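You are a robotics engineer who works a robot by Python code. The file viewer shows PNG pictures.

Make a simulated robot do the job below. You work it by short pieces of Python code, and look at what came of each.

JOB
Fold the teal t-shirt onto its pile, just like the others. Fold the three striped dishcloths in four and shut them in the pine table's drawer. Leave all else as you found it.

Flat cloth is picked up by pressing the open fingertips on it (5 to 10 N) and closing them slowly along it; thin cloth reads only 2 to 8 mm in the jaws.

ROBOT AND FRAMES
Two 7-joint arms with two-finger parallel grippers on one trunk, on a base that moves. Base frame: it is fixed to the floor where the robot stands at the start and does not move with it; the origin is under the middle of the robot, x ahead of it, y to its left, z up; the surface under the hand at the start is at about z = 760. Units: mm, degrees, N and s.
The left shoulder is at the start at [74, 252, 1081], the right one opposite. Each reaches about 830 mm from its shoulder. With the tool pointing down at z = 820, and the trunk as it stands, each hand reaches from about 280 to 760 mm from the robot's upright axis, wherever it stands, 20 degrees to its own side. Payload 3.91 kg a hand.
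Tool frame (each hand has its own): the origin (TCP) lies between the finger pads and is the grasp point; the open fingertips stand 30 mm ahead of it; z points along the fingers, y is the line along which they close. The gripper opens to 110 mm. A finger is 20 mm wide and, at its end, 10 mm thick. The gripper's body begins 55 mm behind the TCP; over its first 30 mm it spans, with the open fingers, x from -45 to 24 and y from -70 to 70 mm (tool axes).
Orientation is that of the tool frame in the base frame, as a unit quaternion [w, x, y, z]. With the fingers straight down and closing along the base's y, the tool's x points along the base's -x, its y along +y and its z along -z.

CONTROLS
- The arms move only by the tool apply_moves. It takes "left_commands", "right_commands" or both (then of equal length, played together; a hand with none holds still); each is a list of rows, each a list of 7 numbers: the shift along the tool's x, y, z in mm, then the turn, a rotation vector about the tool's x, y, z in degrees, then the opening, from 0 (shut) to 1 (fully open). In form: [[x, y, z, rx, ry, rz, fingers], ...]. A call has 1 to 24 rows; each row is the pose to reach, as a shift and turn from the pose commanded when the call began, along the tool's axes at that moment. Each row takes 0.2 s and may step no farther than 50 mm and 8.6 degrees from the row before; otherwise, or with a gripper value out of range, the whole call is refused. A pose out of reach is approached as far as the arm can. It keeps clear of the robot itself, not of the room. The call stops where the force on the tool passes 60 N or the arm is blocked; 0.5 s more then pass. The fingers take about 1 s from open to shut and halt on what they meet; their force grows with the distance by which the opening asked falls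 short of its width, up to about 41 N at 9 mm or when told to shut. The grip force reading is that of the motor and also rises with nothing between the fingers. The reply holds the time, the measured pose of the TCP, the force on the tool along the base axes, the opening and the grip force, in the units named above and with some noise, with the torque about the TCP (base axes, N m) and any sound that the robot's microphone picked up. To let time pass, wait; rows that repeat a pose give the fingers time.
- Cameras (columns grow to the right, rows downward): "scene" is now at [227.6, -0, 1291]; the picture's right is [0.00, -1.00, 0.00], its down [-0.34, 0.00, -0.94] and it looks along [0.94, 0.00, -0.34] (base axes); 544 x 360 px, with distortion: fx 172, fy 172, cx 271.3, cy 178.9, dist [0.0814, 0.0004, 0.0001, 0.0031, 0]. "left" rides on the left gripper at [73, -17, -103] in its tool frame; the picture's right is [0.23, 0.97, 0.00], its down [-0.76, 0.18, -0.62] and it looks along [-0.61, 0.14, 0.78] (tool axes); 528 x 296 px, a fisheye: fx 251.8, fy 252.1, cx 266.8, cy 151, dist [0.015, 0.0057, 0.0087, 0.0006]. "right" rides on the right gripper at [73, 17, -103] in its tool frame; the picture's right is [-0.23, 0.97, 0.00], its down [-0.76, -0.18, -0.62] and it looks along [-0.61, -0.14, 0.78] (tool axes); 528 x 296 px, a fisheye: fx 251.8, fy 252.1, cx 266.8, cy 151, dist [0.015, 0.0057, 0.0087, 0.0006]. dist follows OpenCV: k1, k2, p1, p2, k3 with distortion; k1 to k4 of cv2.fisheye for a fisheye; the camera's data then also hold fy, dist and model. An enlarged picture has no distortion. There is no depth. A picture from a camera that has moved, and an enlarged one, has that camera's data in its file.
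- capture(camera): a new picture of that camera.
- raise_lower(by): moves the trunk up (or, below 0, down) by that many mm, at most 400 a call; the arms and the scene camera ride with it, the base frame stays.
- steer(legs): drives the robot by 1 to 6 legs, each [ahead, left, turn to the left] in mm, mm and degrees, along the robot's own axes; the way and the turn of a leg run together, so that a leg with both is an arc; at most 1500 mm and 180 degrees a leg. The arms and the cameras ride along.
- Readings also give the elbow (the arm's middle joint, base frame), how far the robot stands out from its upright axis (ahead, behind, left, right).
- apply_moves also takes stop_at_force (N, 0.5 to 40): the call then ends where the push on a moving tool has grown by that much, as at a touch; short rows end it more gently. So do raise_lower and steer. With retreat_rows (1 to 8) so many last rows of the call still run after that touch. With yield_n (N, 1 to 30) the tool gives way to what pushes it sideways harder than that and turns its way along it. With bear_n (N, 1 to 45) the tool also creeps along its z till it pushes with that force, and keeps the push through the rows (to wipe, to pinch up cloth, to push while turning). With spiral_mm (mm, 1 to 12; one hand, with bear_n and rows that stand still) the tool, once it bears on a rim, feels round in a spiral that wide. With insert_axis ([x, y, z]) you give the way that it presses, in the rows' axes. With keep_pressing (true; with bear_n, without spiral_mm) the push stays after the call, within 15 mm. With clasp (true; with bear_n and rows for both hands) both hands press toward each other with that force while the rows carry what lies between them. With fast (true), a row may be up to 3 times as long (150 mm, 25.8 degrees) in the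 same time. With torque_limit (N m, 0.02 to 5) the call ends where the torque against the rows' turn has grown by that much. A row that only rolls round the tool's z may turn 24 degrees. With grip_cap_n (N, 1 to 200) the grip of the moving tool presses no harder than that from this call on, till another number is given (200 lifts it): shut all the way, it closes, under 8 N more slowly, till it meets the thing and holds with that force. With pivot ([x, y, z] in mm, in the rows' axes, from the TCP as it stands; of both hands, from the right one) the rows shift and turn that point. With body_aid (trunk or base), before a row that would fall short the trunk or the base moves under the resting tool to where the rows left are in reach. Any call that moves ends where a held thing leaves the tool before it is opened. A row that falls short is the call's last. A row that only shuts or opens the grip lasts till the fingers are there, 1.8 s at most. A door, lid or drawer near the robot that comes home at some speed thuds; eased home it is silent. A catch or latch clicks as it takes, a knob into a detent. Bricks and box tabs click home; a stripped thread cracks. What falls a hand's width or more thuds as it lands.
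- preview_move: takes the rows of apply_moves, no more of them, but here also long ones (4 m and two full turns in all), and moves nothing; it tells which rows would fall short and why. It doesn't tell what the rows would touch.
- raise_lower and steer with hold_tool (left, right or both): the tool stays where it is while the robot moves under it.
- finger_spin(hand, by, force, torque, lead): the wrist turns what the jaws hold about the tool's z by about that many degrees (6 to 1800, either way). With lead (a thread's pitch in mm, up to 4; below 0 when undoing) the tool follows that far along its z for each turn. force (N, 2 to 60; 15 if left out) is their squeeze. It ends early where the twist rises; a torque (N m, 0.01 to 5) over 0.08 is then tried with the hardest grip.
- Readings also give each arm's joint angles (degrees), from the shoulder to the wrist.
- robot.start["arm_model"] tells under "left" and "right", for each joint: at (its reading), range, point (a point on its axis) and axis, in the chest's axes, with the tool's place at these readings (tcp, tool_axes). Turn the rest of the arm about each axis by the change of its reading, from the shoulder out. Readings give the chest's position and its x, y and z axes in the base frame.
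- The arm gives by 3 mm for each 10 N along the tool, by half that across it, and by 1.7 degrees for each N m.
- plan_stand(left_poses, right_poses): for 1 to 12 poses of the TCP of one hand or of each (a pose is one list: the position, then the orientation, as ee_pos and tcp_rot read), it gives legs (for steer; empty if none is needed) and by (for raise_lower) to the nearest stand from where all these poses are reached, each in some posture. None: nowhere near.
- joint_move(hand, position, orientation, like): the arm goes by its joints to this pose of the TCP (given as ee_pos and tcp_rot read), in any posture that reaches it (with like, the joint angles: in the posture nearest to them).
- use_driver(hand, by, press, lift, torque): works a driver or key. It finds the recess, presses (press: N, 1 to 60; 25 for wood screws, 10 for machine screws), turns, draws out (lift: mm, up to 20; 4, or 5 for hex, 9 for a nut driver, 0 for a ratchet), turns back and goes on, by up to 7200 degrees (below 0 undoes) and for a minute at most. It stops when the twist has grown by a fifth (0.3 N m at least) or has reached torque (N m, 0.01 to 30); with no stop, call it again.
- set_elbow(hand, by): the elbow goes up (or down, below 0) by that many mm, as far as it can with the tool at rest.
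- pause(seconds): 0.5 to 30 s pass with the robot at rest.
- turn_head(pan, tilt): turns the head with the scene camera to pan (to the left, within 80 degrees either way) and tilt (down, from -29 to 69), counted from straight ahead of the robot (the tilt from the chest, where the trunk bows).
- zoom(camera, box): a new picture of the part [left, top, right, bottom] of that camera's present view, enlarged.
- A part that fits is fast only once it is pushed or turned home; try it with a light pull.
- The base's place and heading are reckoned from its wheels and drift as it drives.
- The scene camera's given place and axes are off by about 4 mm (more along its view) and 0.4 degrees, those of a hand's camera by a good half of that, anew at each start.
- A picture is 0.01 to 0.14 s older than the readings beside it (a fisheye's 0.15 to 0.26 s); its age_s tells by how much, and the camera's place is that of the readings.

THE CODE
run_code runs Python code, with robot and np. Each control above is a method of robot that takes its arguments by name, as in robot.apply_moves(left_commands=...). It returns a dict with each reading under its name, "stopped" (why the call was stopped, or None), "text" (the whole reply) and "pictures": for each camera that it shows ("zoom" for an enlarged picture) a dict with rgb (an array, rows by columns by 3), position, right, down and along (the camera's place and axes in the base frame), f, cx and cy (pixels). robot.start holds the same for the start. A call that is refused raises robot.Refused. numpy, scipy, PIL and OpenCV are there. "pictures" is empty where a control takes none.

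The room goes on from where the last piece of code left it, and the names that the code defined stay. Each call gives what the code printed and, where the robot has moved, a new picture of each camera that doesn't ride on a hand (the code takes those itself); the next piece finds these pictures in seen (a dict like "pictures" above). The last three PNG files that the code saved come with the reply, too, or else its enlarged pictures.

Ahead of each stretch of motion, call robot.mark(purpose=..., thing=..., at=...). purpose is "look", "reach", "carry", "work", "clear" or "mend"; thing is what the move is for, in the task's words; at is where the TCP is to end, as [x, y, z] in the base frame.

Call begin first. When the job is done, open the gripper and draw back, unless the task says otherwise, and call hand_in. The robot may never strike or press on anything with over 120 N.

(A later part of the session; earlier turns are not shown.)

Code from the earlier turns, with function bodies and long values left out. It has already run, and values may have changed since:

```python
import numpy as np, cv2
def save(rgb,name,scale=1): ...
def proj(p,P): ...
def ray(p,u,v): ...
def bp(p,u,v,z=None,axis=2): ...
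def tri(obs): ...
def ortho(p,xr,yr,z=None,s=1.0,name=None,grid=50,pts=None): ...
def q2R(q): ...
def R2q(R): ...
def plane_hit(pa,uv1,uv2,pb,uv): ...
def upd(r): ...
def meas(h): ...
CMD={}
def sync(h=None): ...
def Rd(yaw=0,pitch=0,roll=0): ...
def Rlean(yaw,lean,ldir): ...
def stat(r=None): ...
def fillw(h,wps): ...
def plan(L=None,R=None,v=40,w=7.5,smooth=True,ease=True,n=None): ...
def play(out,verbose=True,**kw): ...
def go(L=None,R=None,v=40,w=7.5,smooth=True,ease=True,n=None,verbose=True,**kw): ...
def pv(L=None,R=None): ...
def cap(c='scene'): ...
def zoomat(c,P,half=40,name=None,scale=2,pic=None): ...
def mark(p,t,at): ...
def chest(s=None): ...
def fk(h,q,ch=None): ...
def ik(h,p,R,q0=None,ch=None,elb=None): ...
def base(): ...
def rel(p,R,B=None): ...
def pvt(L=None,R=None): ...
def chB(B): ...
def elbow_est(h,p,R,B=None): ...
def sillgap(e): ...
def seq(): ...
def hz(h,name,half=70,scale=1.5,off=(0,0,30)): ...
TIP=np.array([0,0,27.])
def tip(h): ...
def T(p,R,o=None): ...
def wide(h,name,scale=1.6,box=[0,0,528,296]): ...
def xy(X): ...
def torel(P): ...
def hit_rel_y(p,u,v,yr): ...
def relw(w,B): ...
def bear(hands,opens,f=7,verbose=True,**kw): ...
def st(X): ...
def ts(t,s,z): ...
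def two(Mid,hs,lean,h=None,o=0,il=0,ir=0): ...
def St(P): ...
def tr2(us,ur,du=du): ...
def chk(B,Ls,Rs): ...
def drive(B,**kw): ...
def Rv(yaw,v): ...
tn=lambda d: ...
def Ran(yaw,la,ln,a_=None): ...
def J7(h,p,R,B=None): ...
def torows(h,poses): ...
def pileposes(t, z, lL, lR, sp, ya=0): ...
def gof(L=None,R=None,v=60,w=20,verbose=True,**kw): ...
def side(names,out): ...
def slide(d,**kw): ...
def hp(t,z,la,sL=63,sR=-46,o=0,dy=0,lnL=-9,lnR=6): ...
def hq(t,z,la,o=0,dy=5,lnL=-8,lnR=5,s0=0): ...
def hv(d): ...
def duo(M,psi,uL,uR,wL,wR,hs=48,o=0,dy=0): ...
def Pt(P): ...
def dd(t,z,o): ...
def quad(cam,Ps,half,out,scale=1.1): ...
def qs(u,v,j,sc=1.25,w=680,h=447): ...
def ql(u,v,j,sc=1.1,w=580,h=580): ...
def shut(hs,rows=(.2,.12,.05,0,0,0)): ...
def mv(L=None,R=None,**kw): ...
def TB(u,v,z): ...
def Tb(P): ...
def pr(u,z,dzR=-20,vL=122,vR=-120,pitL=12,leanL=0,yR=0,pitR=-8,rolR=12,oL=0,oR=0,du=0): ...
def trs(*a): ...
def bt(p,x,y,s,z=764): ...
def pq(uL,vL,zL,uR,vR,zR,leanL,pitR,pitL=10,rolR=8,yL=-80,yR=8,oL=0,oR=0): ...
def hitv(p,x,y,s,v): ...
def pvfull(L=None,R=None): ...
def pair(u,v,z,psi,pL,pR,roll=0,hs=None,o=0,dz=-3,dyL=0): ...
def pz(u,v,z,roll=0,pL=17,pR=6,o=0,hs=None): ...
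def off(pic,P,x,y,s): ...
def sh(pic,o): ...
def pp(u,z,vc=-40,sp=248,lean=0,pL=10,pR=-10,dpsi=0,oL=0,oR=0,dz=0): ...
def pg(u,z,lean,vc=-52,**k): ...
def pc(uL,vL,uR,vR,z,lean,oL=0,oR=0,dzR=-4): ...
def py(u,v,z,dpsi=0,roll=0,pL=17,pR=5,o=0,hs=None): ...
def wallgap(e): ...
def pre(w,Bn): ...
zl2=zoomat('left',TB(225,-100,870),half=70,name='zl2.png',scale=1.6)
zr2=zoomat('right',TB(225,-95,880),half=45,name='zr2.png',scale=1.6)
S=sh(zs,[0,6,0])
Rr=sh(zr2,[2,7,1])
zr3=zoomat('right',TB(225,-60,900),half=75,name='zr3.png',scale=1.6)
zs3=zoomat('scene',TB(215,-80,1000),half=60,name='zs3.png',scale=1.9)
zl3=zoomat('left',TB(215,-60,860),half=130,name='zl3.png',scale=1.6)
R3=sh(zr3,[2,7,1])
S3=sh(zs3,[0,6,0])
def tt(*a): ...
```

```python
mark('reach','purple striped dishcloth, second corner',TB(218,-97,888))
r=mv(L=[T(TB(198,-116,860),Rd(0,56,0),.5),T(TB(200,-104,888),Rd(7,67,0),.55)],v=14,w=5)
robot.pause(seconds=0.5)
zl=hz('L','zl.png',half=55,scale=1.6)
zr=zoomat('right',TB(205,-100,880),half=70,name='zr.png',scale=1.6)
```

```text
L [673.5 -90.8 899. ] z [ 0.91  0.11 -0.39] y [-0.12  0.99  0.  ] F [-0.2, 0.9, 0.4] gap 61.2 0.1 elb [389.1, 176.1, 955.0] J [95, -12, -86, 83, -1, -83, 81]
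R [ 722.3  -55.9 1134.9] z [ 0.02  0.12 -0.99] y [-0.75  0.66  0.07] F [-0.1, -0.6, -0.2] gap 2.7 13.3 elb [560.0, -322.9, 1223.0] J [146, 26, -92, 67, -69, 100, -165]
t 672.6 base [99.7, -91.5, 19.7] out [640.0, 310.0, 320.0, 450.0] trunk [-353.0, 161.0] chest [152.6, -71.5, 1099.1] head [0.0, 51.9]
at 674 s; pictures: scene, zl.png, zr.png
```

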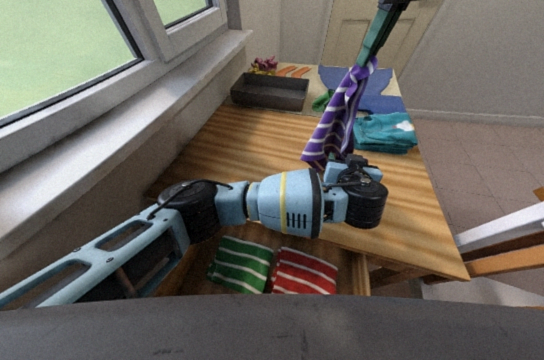

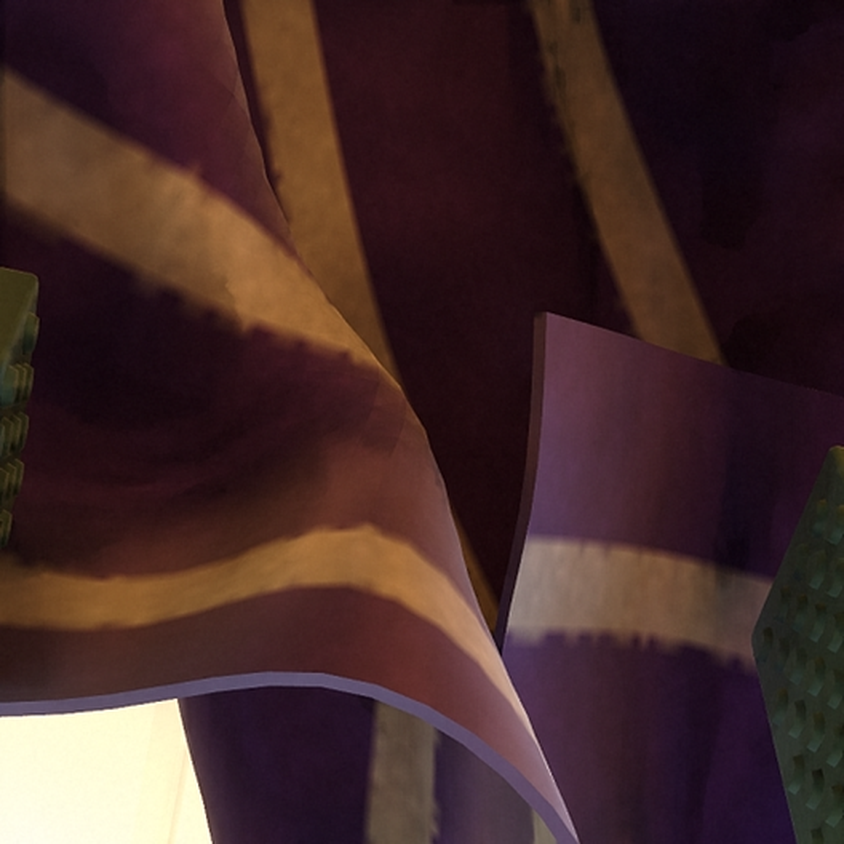

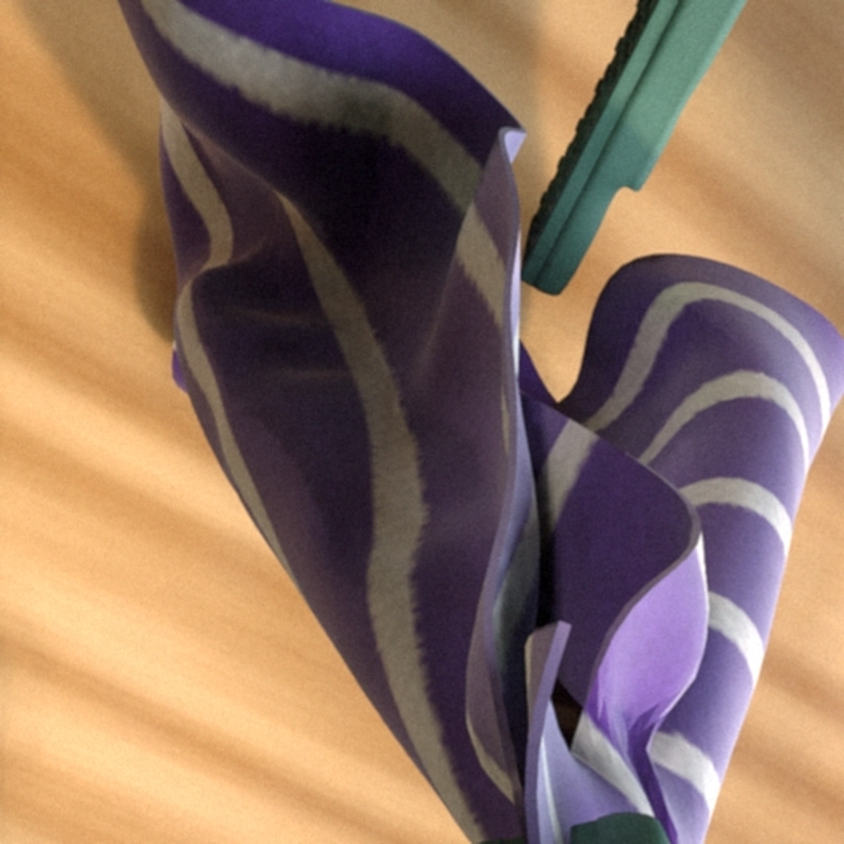

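```python
zs=zoomat('scene',TB(205,-100,900),half=50,name='zs.png',scale=1.9)
zlw=zoomat('left',TB(205,-105,880),half=120,name='zlw.png',scale=1.6)
p,Rm=meas('L');tp=p+Rm.apply(TIP)
def hand(P): return np.round(Rm.inv().apply(P-tp),0)
o=np.array(zl['position'],float)
def rays(pic,x,y,s):
    d=ray(pic,x/s,y/s);return d[1] if isinstance(d,tuple) else d
for name,px in (('corner',(545,315)),('stripe',(520,590)),('fold',(400,385)),('fold2',(500,680))):
    d=rays(zl,px[0],px[1],1.6)
    print(name,[(tuple(map(int,hand(o+t*d))),tuple(map(int,Tb(o+t*d)))) for t in (140,150,160,170)])
d1=rays(zl,545,315,1.6);d2=rays(zl,520,590,1.6);print(np.degrees(np.arccos(d1@d2)),25/np.arccos(d1@d2))
Rr=sh(zr,[2,7,1])
tt((Rr,515,135,1.6),(zl,330,680,1.6))
tt((Rr,556,402,1.6),(zl,844,395,1.6))
```

```text
corner [((16, 5, -4), (189, -99, 875)), ((12, 7, 5), (199, -97, 875)), ((8, 9, 14), (209, -95, 875)), ((4, 10, 23), (219, -93, 875))]
stripe [((-2, 8, -14), (187, -97, 895)), ((-7, 10, -5), (196, -95, 897)), ((-12, 11, 3), (206, -93, 898)), ((-18, 13, 11), (216, -90, 900))]
fold [((9, -4, -6), (190, -109, 882)), ((4, -3, 3), (200, -107, 883)), ((0, -2, 12), (210, -106, 883)), ((-5, -1, 21), (220, -105, 884))]
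fold2 [((-8, 8, -18), (185, -97, 902)), ((-13, 9, -10), (195, -95, 904)), ((-19, 11, -2), (204, -93, 906)), ((-25, 13, 6), (214, -91, 908))]
8.474237673139607 169.02930305663384
[188. -98. 907.] [11.9, 11.9]
[232. -54. 878.] [5.1, 5.1]
at 674 s; pictures: zs.png, zlw.png
```

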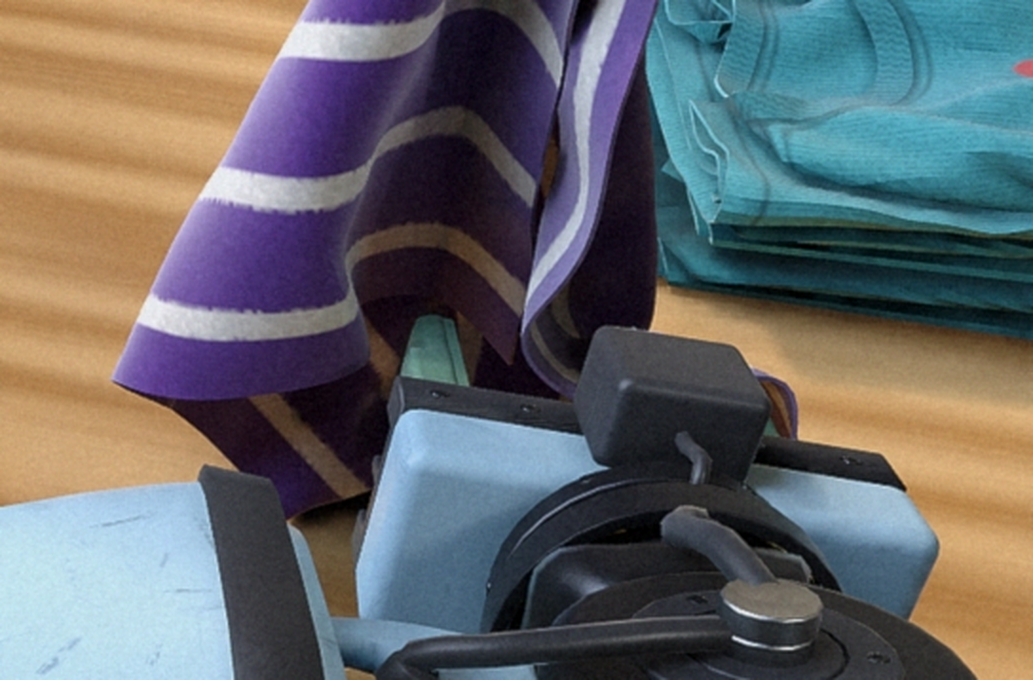

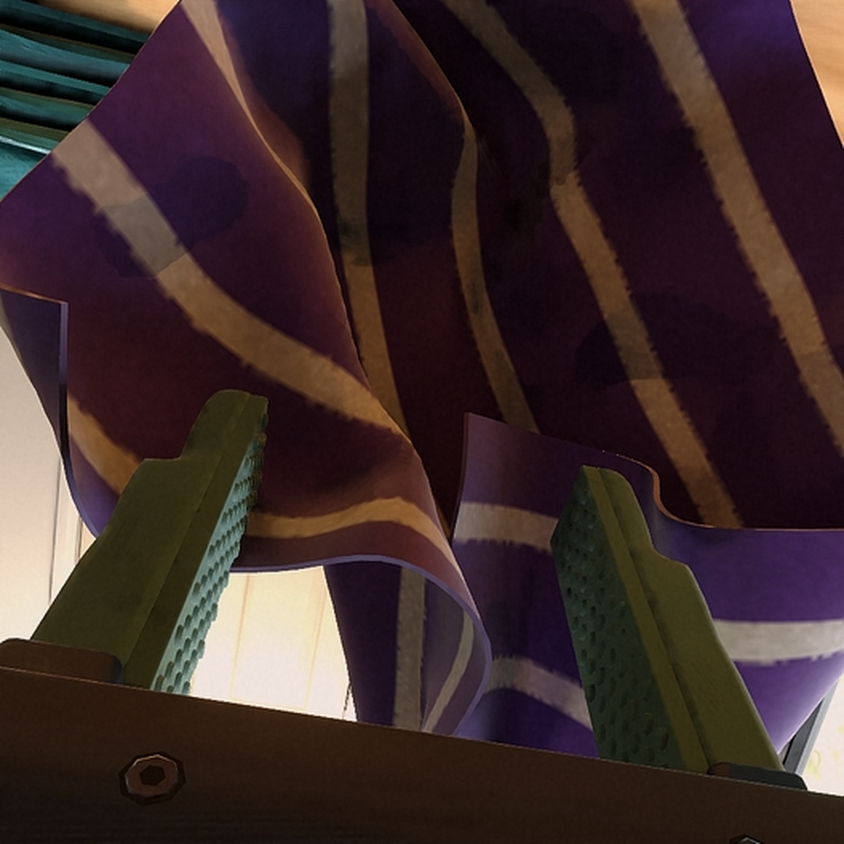

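```python
r=mv(L=[T(TB(224,-106,880),Rd(7,67,0),.68)],v=9,w=5)
robot.pause(seconds=0.5)
zs=zoomat('scene',TB(205,-100,900),half=50,name='zs.png',scale=1.9)
zlw=zoomat('left',TB(215,-105,880),half=120,name='zlw.png',scale=1.6)
zr=zoomat('right',TB(205,-100,880),half=70,name='zr.png',scale=1.6)
```

```text
L [697.2 -91.1 890.5] z [ 0.91  0.11 -0.39] y [-0.12  0.99  0.  ] F [-0.2, 0.8, 0.5] gap 72.9 0.1 elb [390.1, 166.1, 956.0] J [95, -14, -85, 77, -1, -79, 80]
R [ 722.3  -56.  1134.9] z [ 0.02  0.12 -0.99] y [-0.75  0.66  0.07] F [0.1, -0.5, -0.2] gap 2.7 13.8 elb [559.8, -324.0, 1223.1] J [146, 26, -92, 67, -69, 100, -165]
t 675.4 base [99.7, -91.6, 19.7] out [640.0, 310.0, 320.0, 450.0] trunk [-353.0, 161.0] chest [152.6, -71.6, 1099.1] head [0.0, 51.9]
at 677 s; pictures: scene, zs.png, zlw.png, zr.png
```

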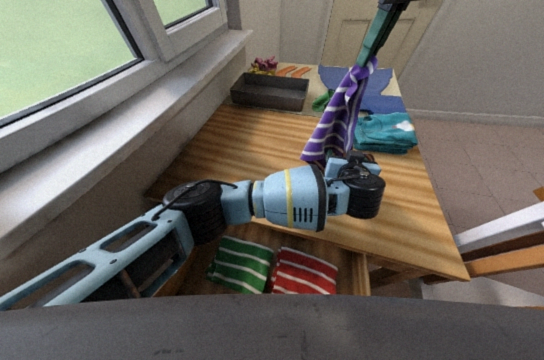

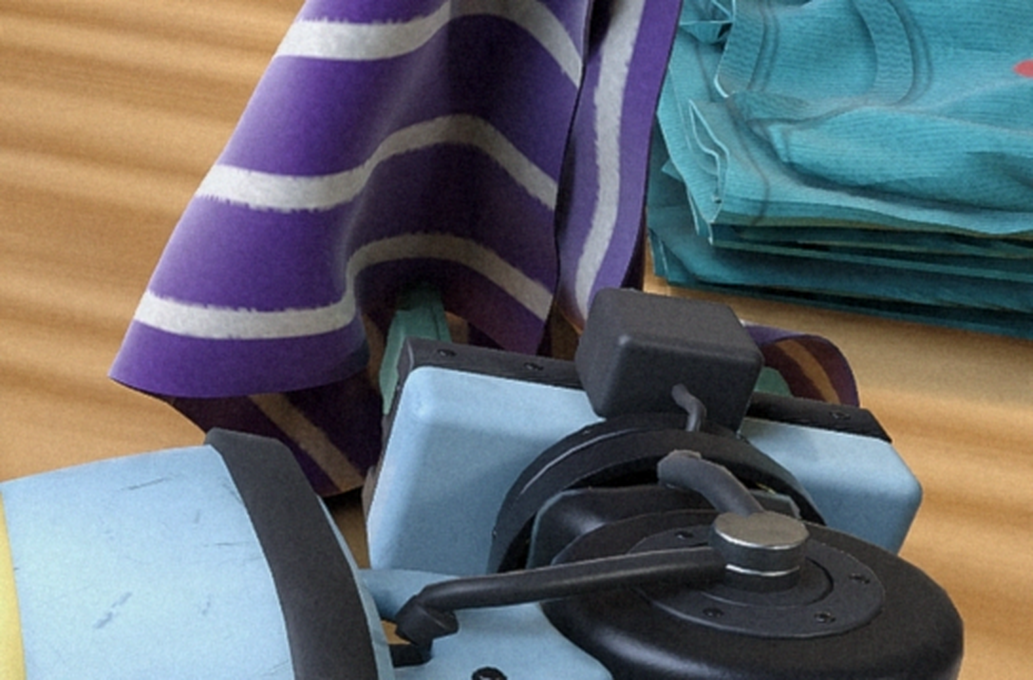

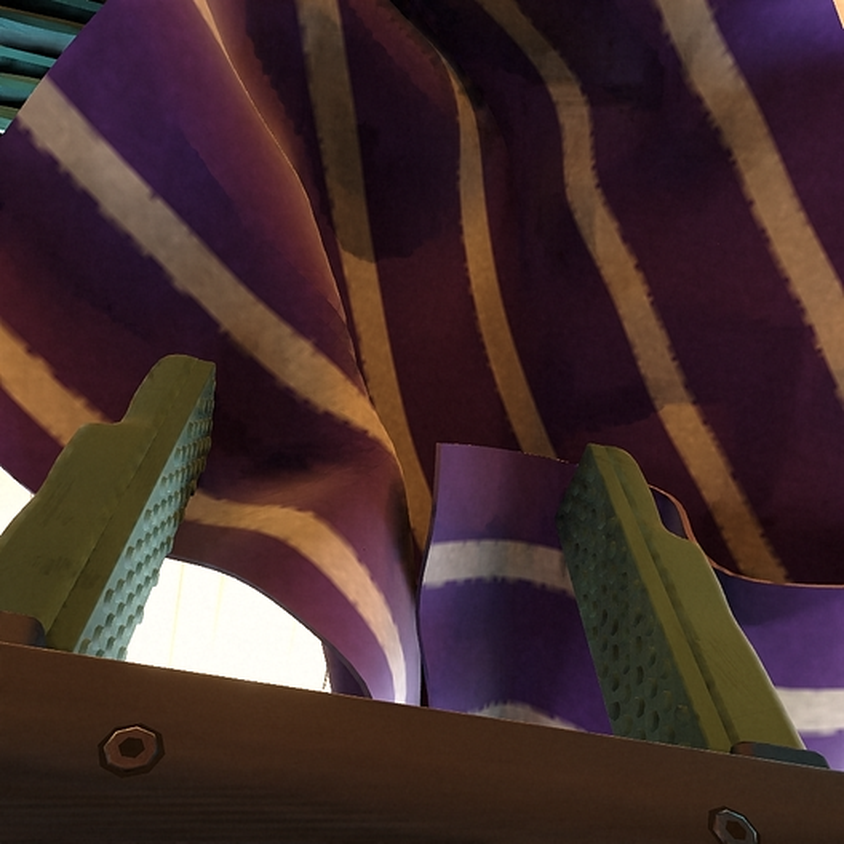

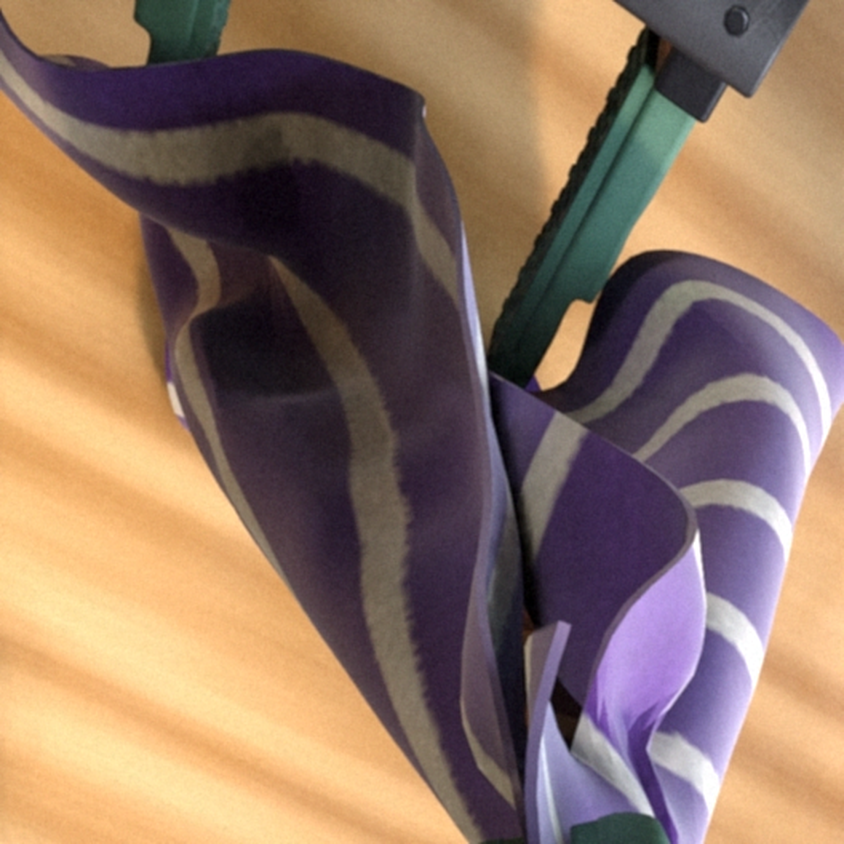

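```python
p,Rm=meas('L');tp=p+Rm.apply(TIP);o=np.array(zlw['position'],float)
S=sh(zs,[0,6,0])
for a,b in (((537,355),(440,445)),((548,312),(425,568)),((555,198),(420,720))):
    r=trs((S,a[0],a[1],1.9),(zlw,b[0],b[1],1.6));print(np.round(Tb(r[0])),hand(r[0]),r[1])
for name,px in (('corner',(440,445)),('stripe',(425,568)),('hem',(575,463))):
    d=rays(zlw,px[0],px[1],1.6)
    print(name,[(tuple(map(int,hand(o+t*d))),tuple(map(int,Tb(o+t*d)))) for t in (130,140,150,160)])
d1=rays(zlw,440,445,1.6);d2=rays(zlw,425,568,1.6);print(25/np.arccos(d1@d2))
```

```text
[ 221. -101.  880.] [ 1.  6. -1.] [1.9, 1.9]
[214. -98. 903.] [-18.   9. -17.] [0.3, 0.3]
[218. -90. 939.] [-53.  17. -28.] [0.6, 0.6]
corner [((11, 5, -18), (202, -103, 876)), ((6, 6, -9), (212, -101, 877)), ((1, 8, 0), (221, -99, 878)), ((-4, 9, 8), (231, -97, 879))]
stripe [((-7, 6, -30), (197, -101, 898)), ((-14, 8, -22), (207, -99, 901)), ((-20, 10, -15), (216, -97, 904)), ((-26, 11, -7), (226, -95, 906))]
hem [((15, 28, -22), (195, -80, 874)), ((11, 31, -14), (204, -76, 875)), ((6, 34, -5), (214, -72, 876)), ((2, 38, 3), (223, -68, 877))]
146.2154763489043
at 677 s; pictures: none, as the robot has not moved
```

```python
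r=mv(L=[T(TB(232,-101,886),Rd(10,69,0),.5),T(TB(236,-95,889),Rd(12,70,0),.24)],v=5,w=3,n=6)
robot.pause(seconds=0.5)
zs=zoomat('scene',TB(215,-100,900),half=50,name='zs.png',scale=1.9)
zlw=zoomat('left',TB(225,-100,885),half=90,name='zlw.png',scale=1.6)
zr=zoomat('right',TB(215,-100,880),half=70,name='zr.png',scale=1.6)
```

```text
L [708.9 -81.3 898. ] z [ 0.92  0.19 -0.34] y [-0.21  0.98 -0.01] F [-0.6, 0.9, 0.3] gap 25.8 0.2 elb [390.9, 156.1, 958.8] J [95, -15, -85, 73, -5, -80, 83]
R [ 722.3  -55.9 1134.9] z [ 0.02  0.12 -0.99] y [-0.75  0.66  0.07] F [0.0, -0.5, -0.3] gap 2.7 13.2 elb [560.0, -323.0, 1223.1] J [146, 26, -92, 67, -69, 100, -165]
t 678.2 base [99.7, -91.6, 19.7] out [640.0, 300.0, 320.0, 450.0] trunk [-353.0, 161.0] chest [152.6, -71.5, 1099.1] head [0.0, 51.9]
at 680 s; pictures: scene, zs.png, zlw.png, zr.png
```

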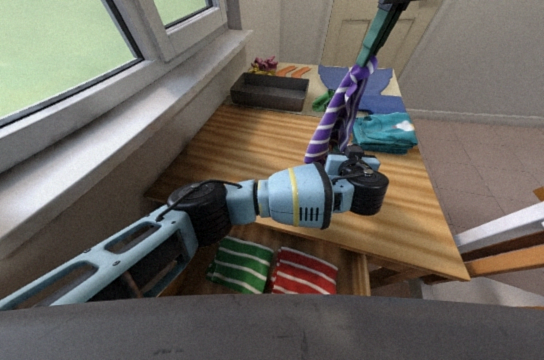

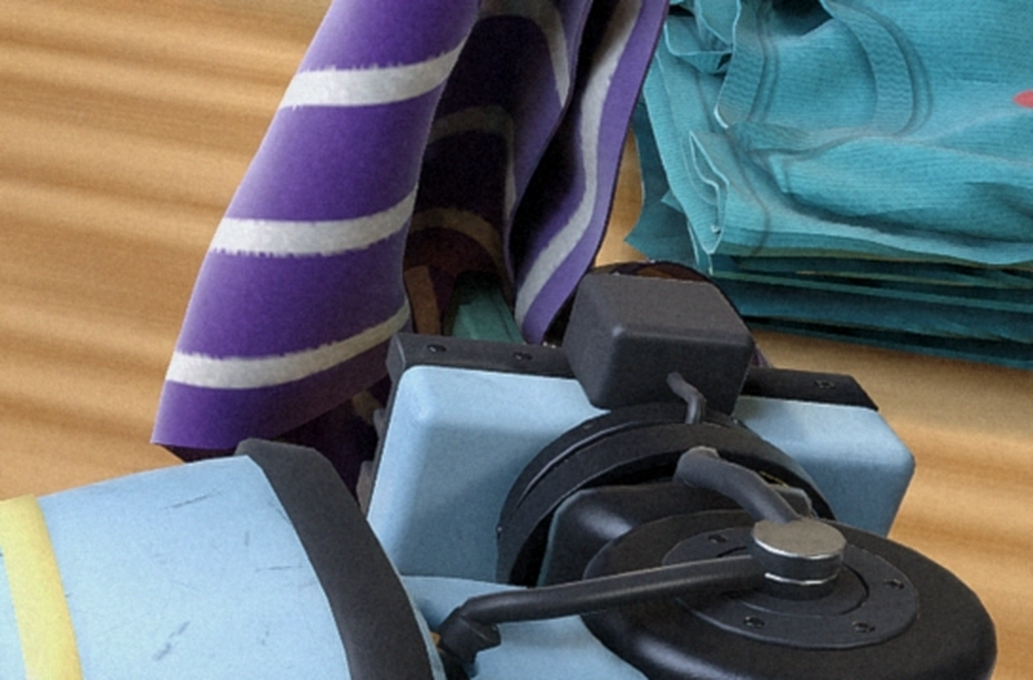

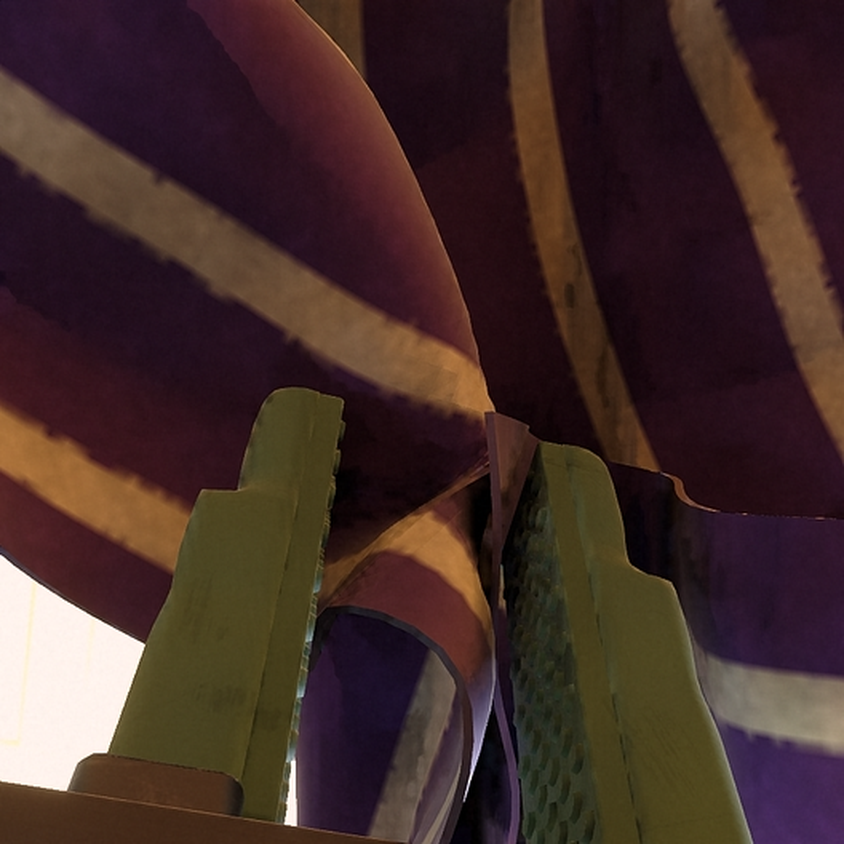

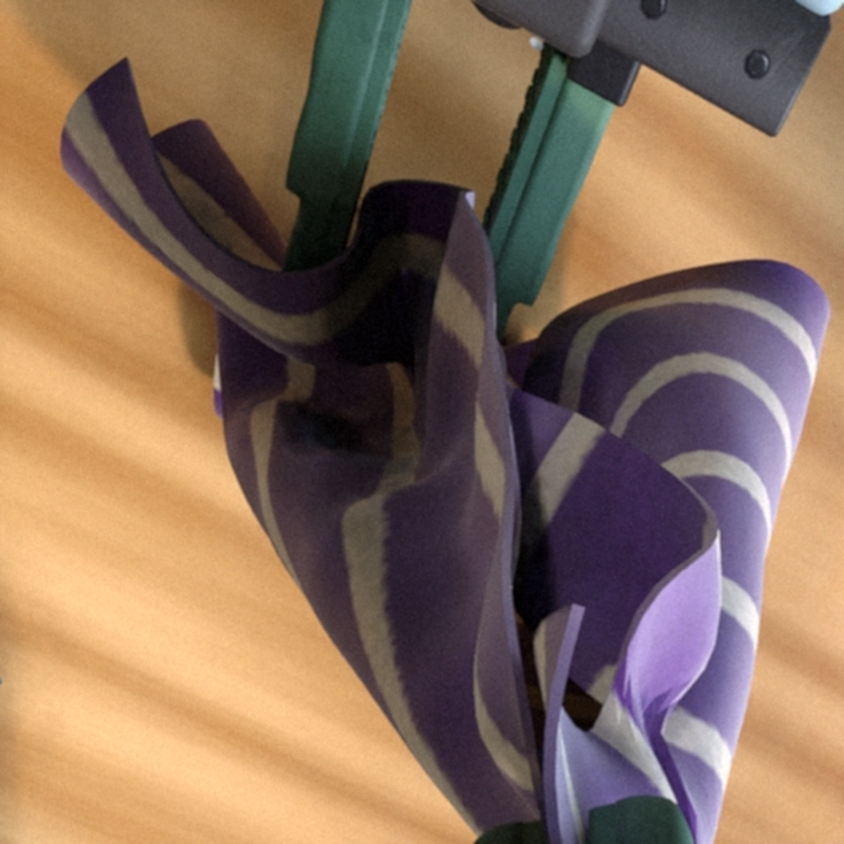

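```python
w=T(TB(236,-88,887),Rd(12,70,0),0)
p0,R0_=CMD['L'][0],CMD['L'][1]
play({'L':[(p0+(w[0]-p0)*k,R0_,o_) for k,o_ in ((.3,.17),(.65,.09),(1,0),(1,0),(1,0))]})
robot.pause(seconds=0.5)
zs=zoomat('scene',TB(215,-100,900),half=50,name='zs.png',scale=1.9)
zlw=zoomat('left',TB(225,-92,885),half=70,name='zlw.png',scale=1.6)
zr=zoomat('right',TB(215,-100,880),half=70,name='zr.png',scale=1.6)
stat()
```

```text
L [708.4 -74.8 896.6] z [ 0.92  0.19 -0.34] y [-0.21  0.98 -0.01] F [-0.4, 1.4, 0.7] gap 3.3 13.9 elb [391.2, 163.0, 960.0] J [96, -14, -86, 74, -4, -80, 84]
R [ 722.3  -55.9 1134.8] z [ 0.02  0.12 -0.99] y [-0.75  0.66  0.07] F [-0.1, -0.3, -0.3] gap 2.7 13.5 elb [560.2, -323.9, 1223.1] J [146, 26, -92, 67, -69, 100, -165]
t 680.7 base [99.7, -91.6, 19.7] out [640.0, 300.0, 320.0, 450.0] trunk [-353.0, 161.0] chest [152.5, -71.6, 1099.5] head [0.0, 51.9]
L [708.4 -74.8 896.6] z [ 0.92  0.19 -0.34] y [-0.21  0.98 -0.01] F [-0.4, 1.4, 0.7] gap 3.3 13.9 elb [391.2, 163.0, 960.0] J [96, -14, -86, 74, -4, -80, 84]
R [ 722.3  -55.9 1134.8] z [ 0.02  0.12 -0.99] y [-0.75  0.66  0.07] F [-0.1, -0.3, -0.3] gap 2.7 13.5 elb [560.2, -323.9, 1223.1] J [146, 26, -92, 67, -69, 100, -165]
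t 680.7 base [99.7, -91.6, 19.7] out [640.0, 300.0, 320.0, 450.0] trunk [-353.0, 161.0] chest [152.5, -71.6, 1099.5] head [0.0, 51.9]
at 681 s; pictures: scene, zs.png, zlw.png, zr.png
```

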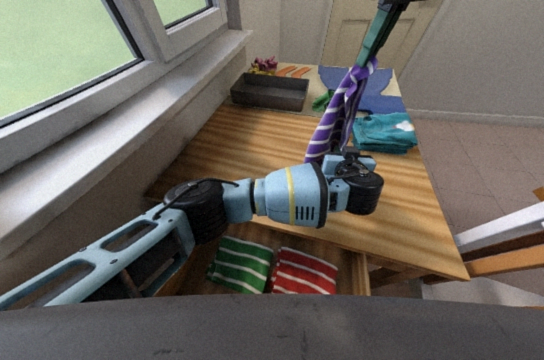

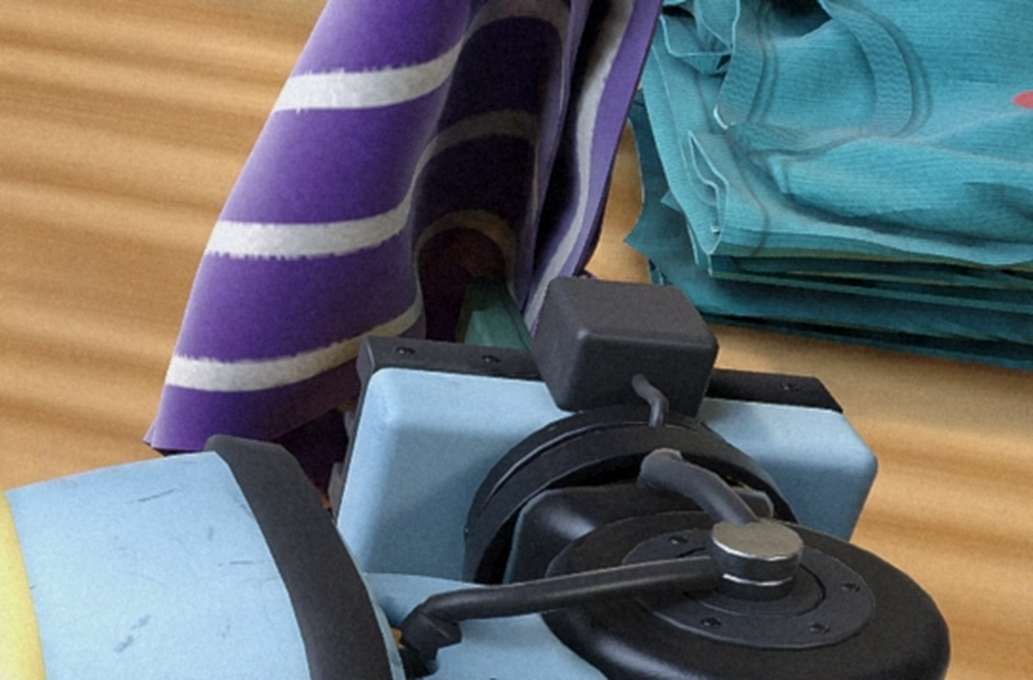

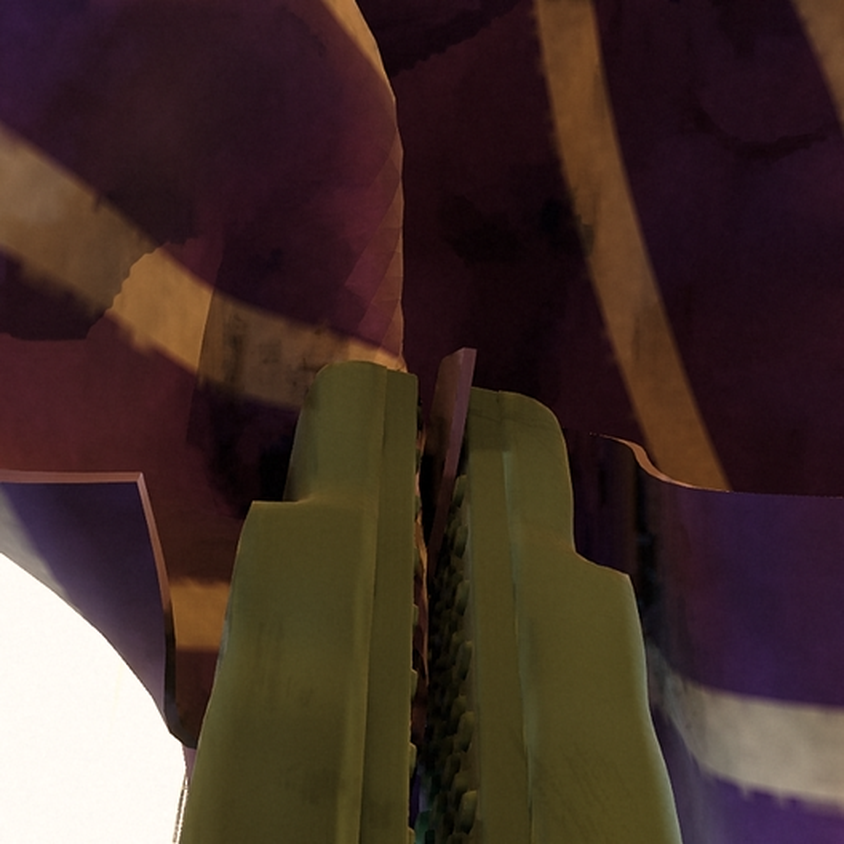

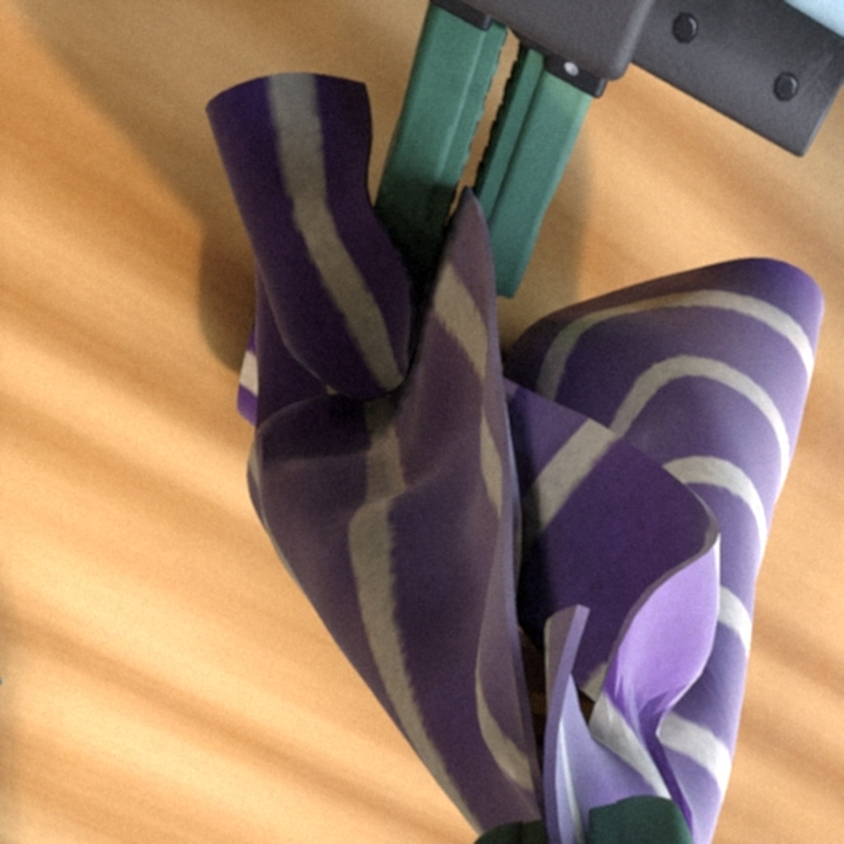

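```python
mark('work','purple striped dishcloth, spread it by two corners',TB(190,-10,915))
r=mv(L=[T(TB(215,-55,893),Rd(5,66,0),0),T(TB(190,-10,905),Rd(-5,60,0),0)],v=16,w=5)
robot.pause(seconds=0.5)
zs=zoomat('scene',TB(200,-50,950),half=70,name='zs.png',scale=1.9)
zlw=hz('L','zlw.png',half=90,scale=1.6)
zr=zoomat('right',TB(195,-30,900),half=90,name='zr.png',scale=1.6)
```

```text
L [657.1   6.7 918.6] z [ 0.86 -0.08 -0.5 ] y [0.09 1.   0.  ] F [-0.6, 0.5, 0.5] gap 3.3 14.3 elb [367.9, 300.2, 971.0] J [99, 9, -81, 103, 15, -74, 68]
R [ 722.4  -56.2 1134.5] z [ 0.01  0.12 -0.99] y [-0.75  0.66  0.07] F [-0.2, -0.5, -0.4] gap 2.7 13.7 elb [560.0, -323.1, 1223.0] J [146, 26, -92, 67, -69, 100, -165]
t 683.5 base [99.7, -91.6, 19.7] out [640.0, 310.0, 330.0, 450.0] trunk [-353.0, 161.0] chest [152.9, -71.8, 1098.7] head [0.0, 51.9]
at 685 s; pictures: scene, zs.png, zlw.png, zr.png
```

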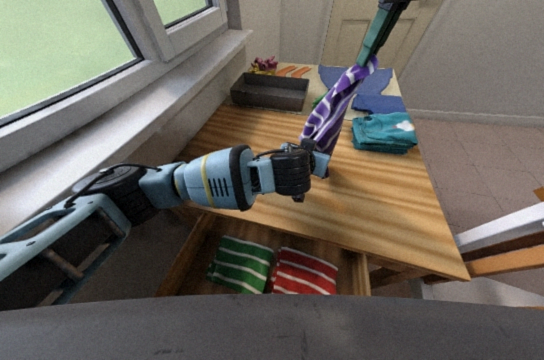

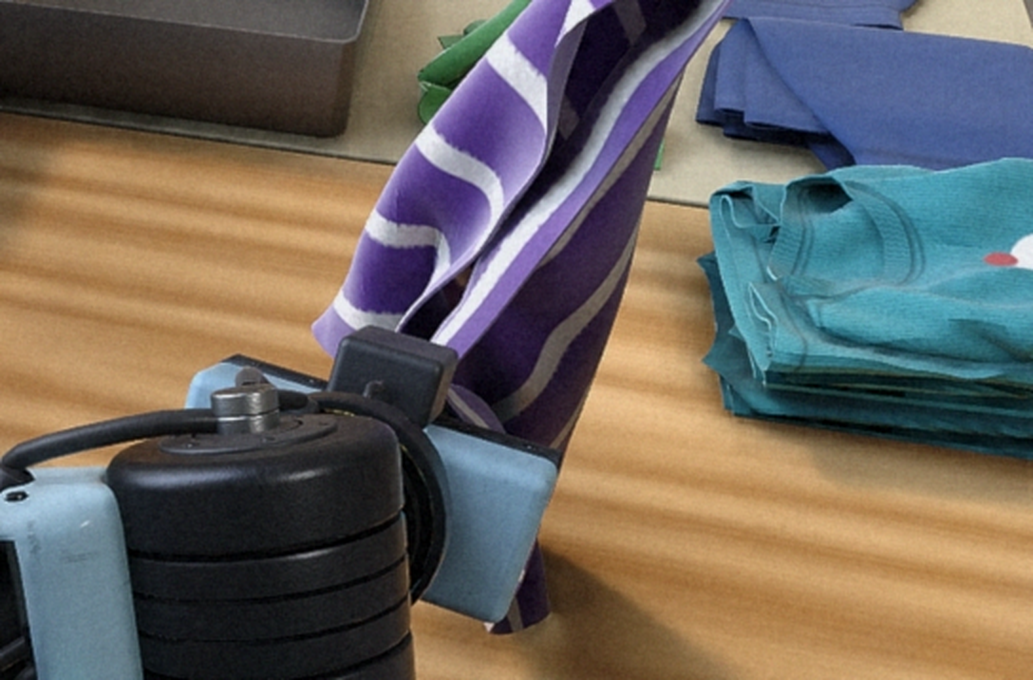

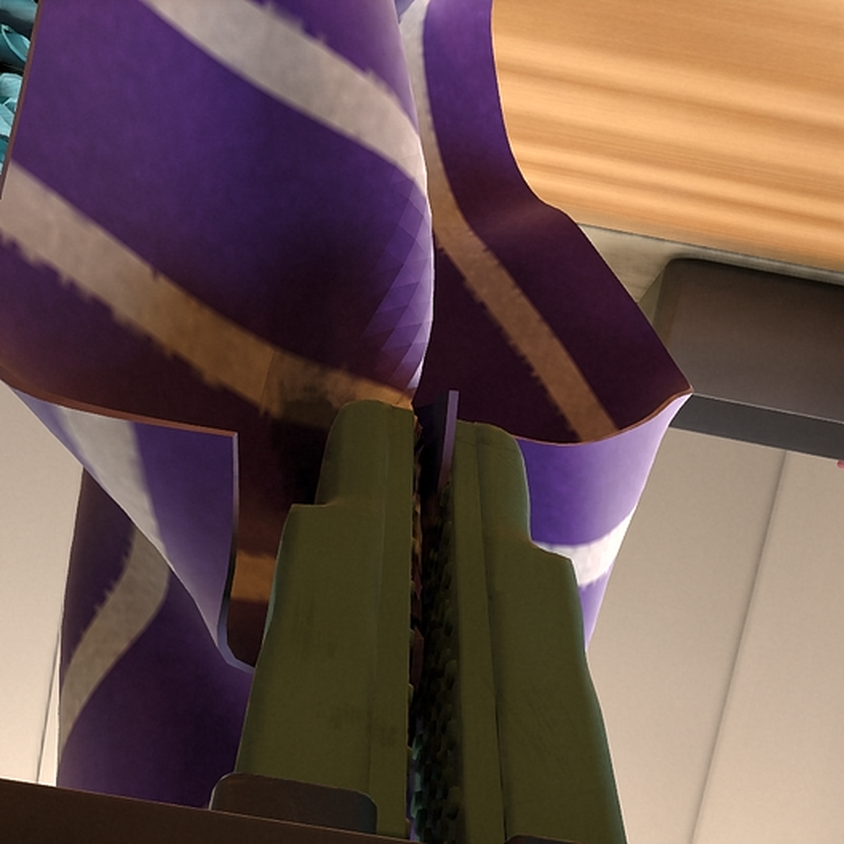

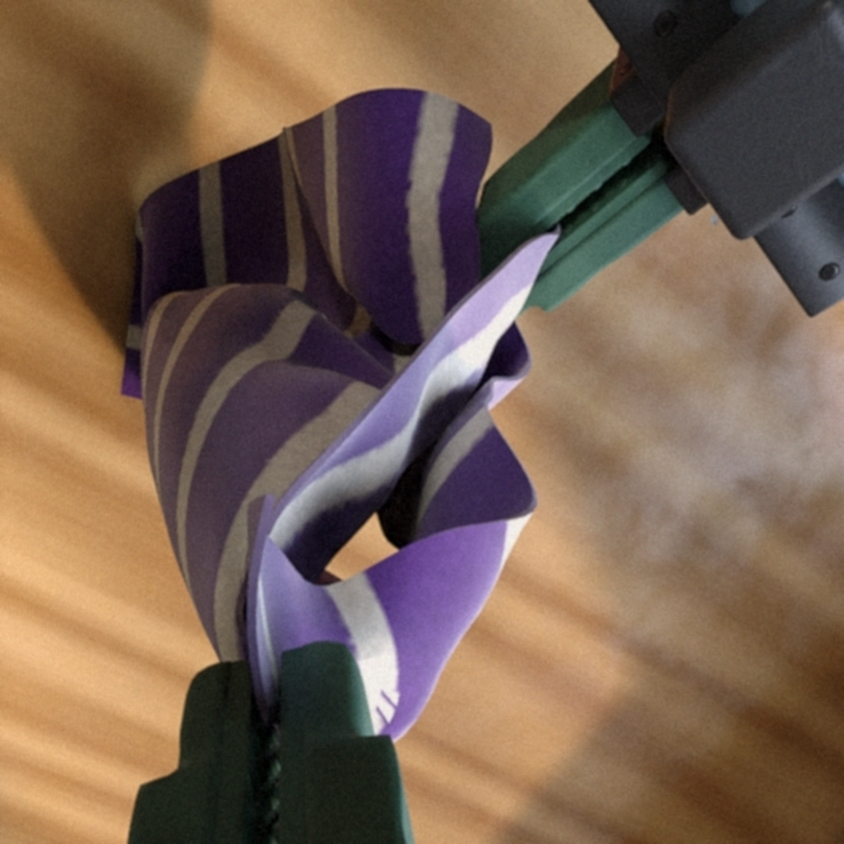

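```python
LA=[T(TB(205,-70,872),Rd(-8,57,0),0),T(TB(215,-135,832),Rd(-12,52,0),0)]
RA=[T(TB(232,-85,1085),Rd(44,6,4),0),T(TB(238,-92,1055),Rd(42,6,4),0)]
LB=[T(TB(213,-137,828),Rd(-12,50,0),.5),T(TB(205,-140,815),Rd(-13,46,0),.6)]
RB=[T(TB(228,-65,1053),Rd(42,6,4),0),T(TB(195,10,1050),Rd(42,6,4),0)]
print(pvt(L=LA+LB,R=RA+RB))
chk((99.7,-91.6,19.7),LA+LB+[T(TB(175,-20,825),Rd(0,58,0))],RA+RB)
```

```text
every row is in reach
(99.7, -91.6, 19.7) L d490 w(418,-82) sg186 | L d544 w(427,-142) sg245 | L d547 w(428,-146) sg250 | L d551 w(430,-150) sg254 | L d461 w(390,-48) sg151 | R d556 w(587,-211) | R d548 w(590,-219) | R d547 w(587,-190) | R d549 w(575,-109)
at 685 s; pictures: scene
```

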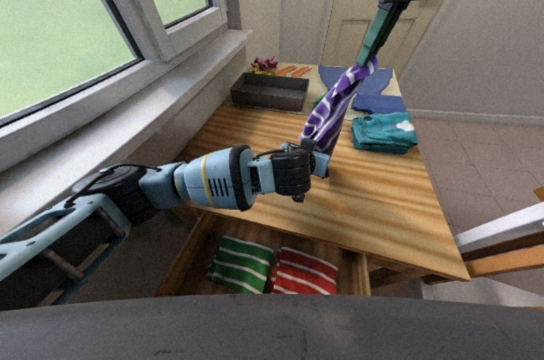

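```python
mark('mend','purple striped dishcloth, free the caught flap',TB(205,-140,815))
r=mv(L=LA,R=RA,v=26,w=5,verbose=False)
play({'L':[(CMD['L'][0],CMD['L'][1],o_) for o_ in (.15,.3,.42)]},verbose=False)
r=mv(L=LB,R=RB,v=16,w=5)
robot.pause(seconds=0.5)
zs=zoomat('scene',TB(200,-50,900),half=70,name='zs.png',scale=1.9)
zlw=zoomat('left',TB(210,-90,820),half=160,name='zlw.png',scale=1.6)
zr=zoomat('right',TB(205,-50,830),half=120,name='zr.png',scale=1.6)
```

```text
L [ 687.5 -119.6  833.5] z [ 0.7  -0.16 -0.69] y [ 0.22  0.97 -0.  ] F [-0.4, 0.3, 0.4] gap 63.6 0.0 elb [393.1, 175.0, 963.0] J [96, -12, -84, 72, 26, -64, 58]
R [ 684.9   21.2 1075.3] z [ 0.02  0.12 -0.99] y [-0.68  0.73  0.07] F [0.1, -0.6, -0.2] gap 2.7 14.1 elb [567.0, -282.0, 1204.0] J [141, 20, -93, 72, -71, 92, -149]
t 691.8 base [99.7, -91.6, 19.7] out [630.0, 300.0, 320.0, 410.0] trunk [-353.0, 161.0] chest [152.5, -71.5, 1099.5] head [0.0, 51.9]
at 696 s; pictures: scene, zs.png, zlw.png, zr.png
```

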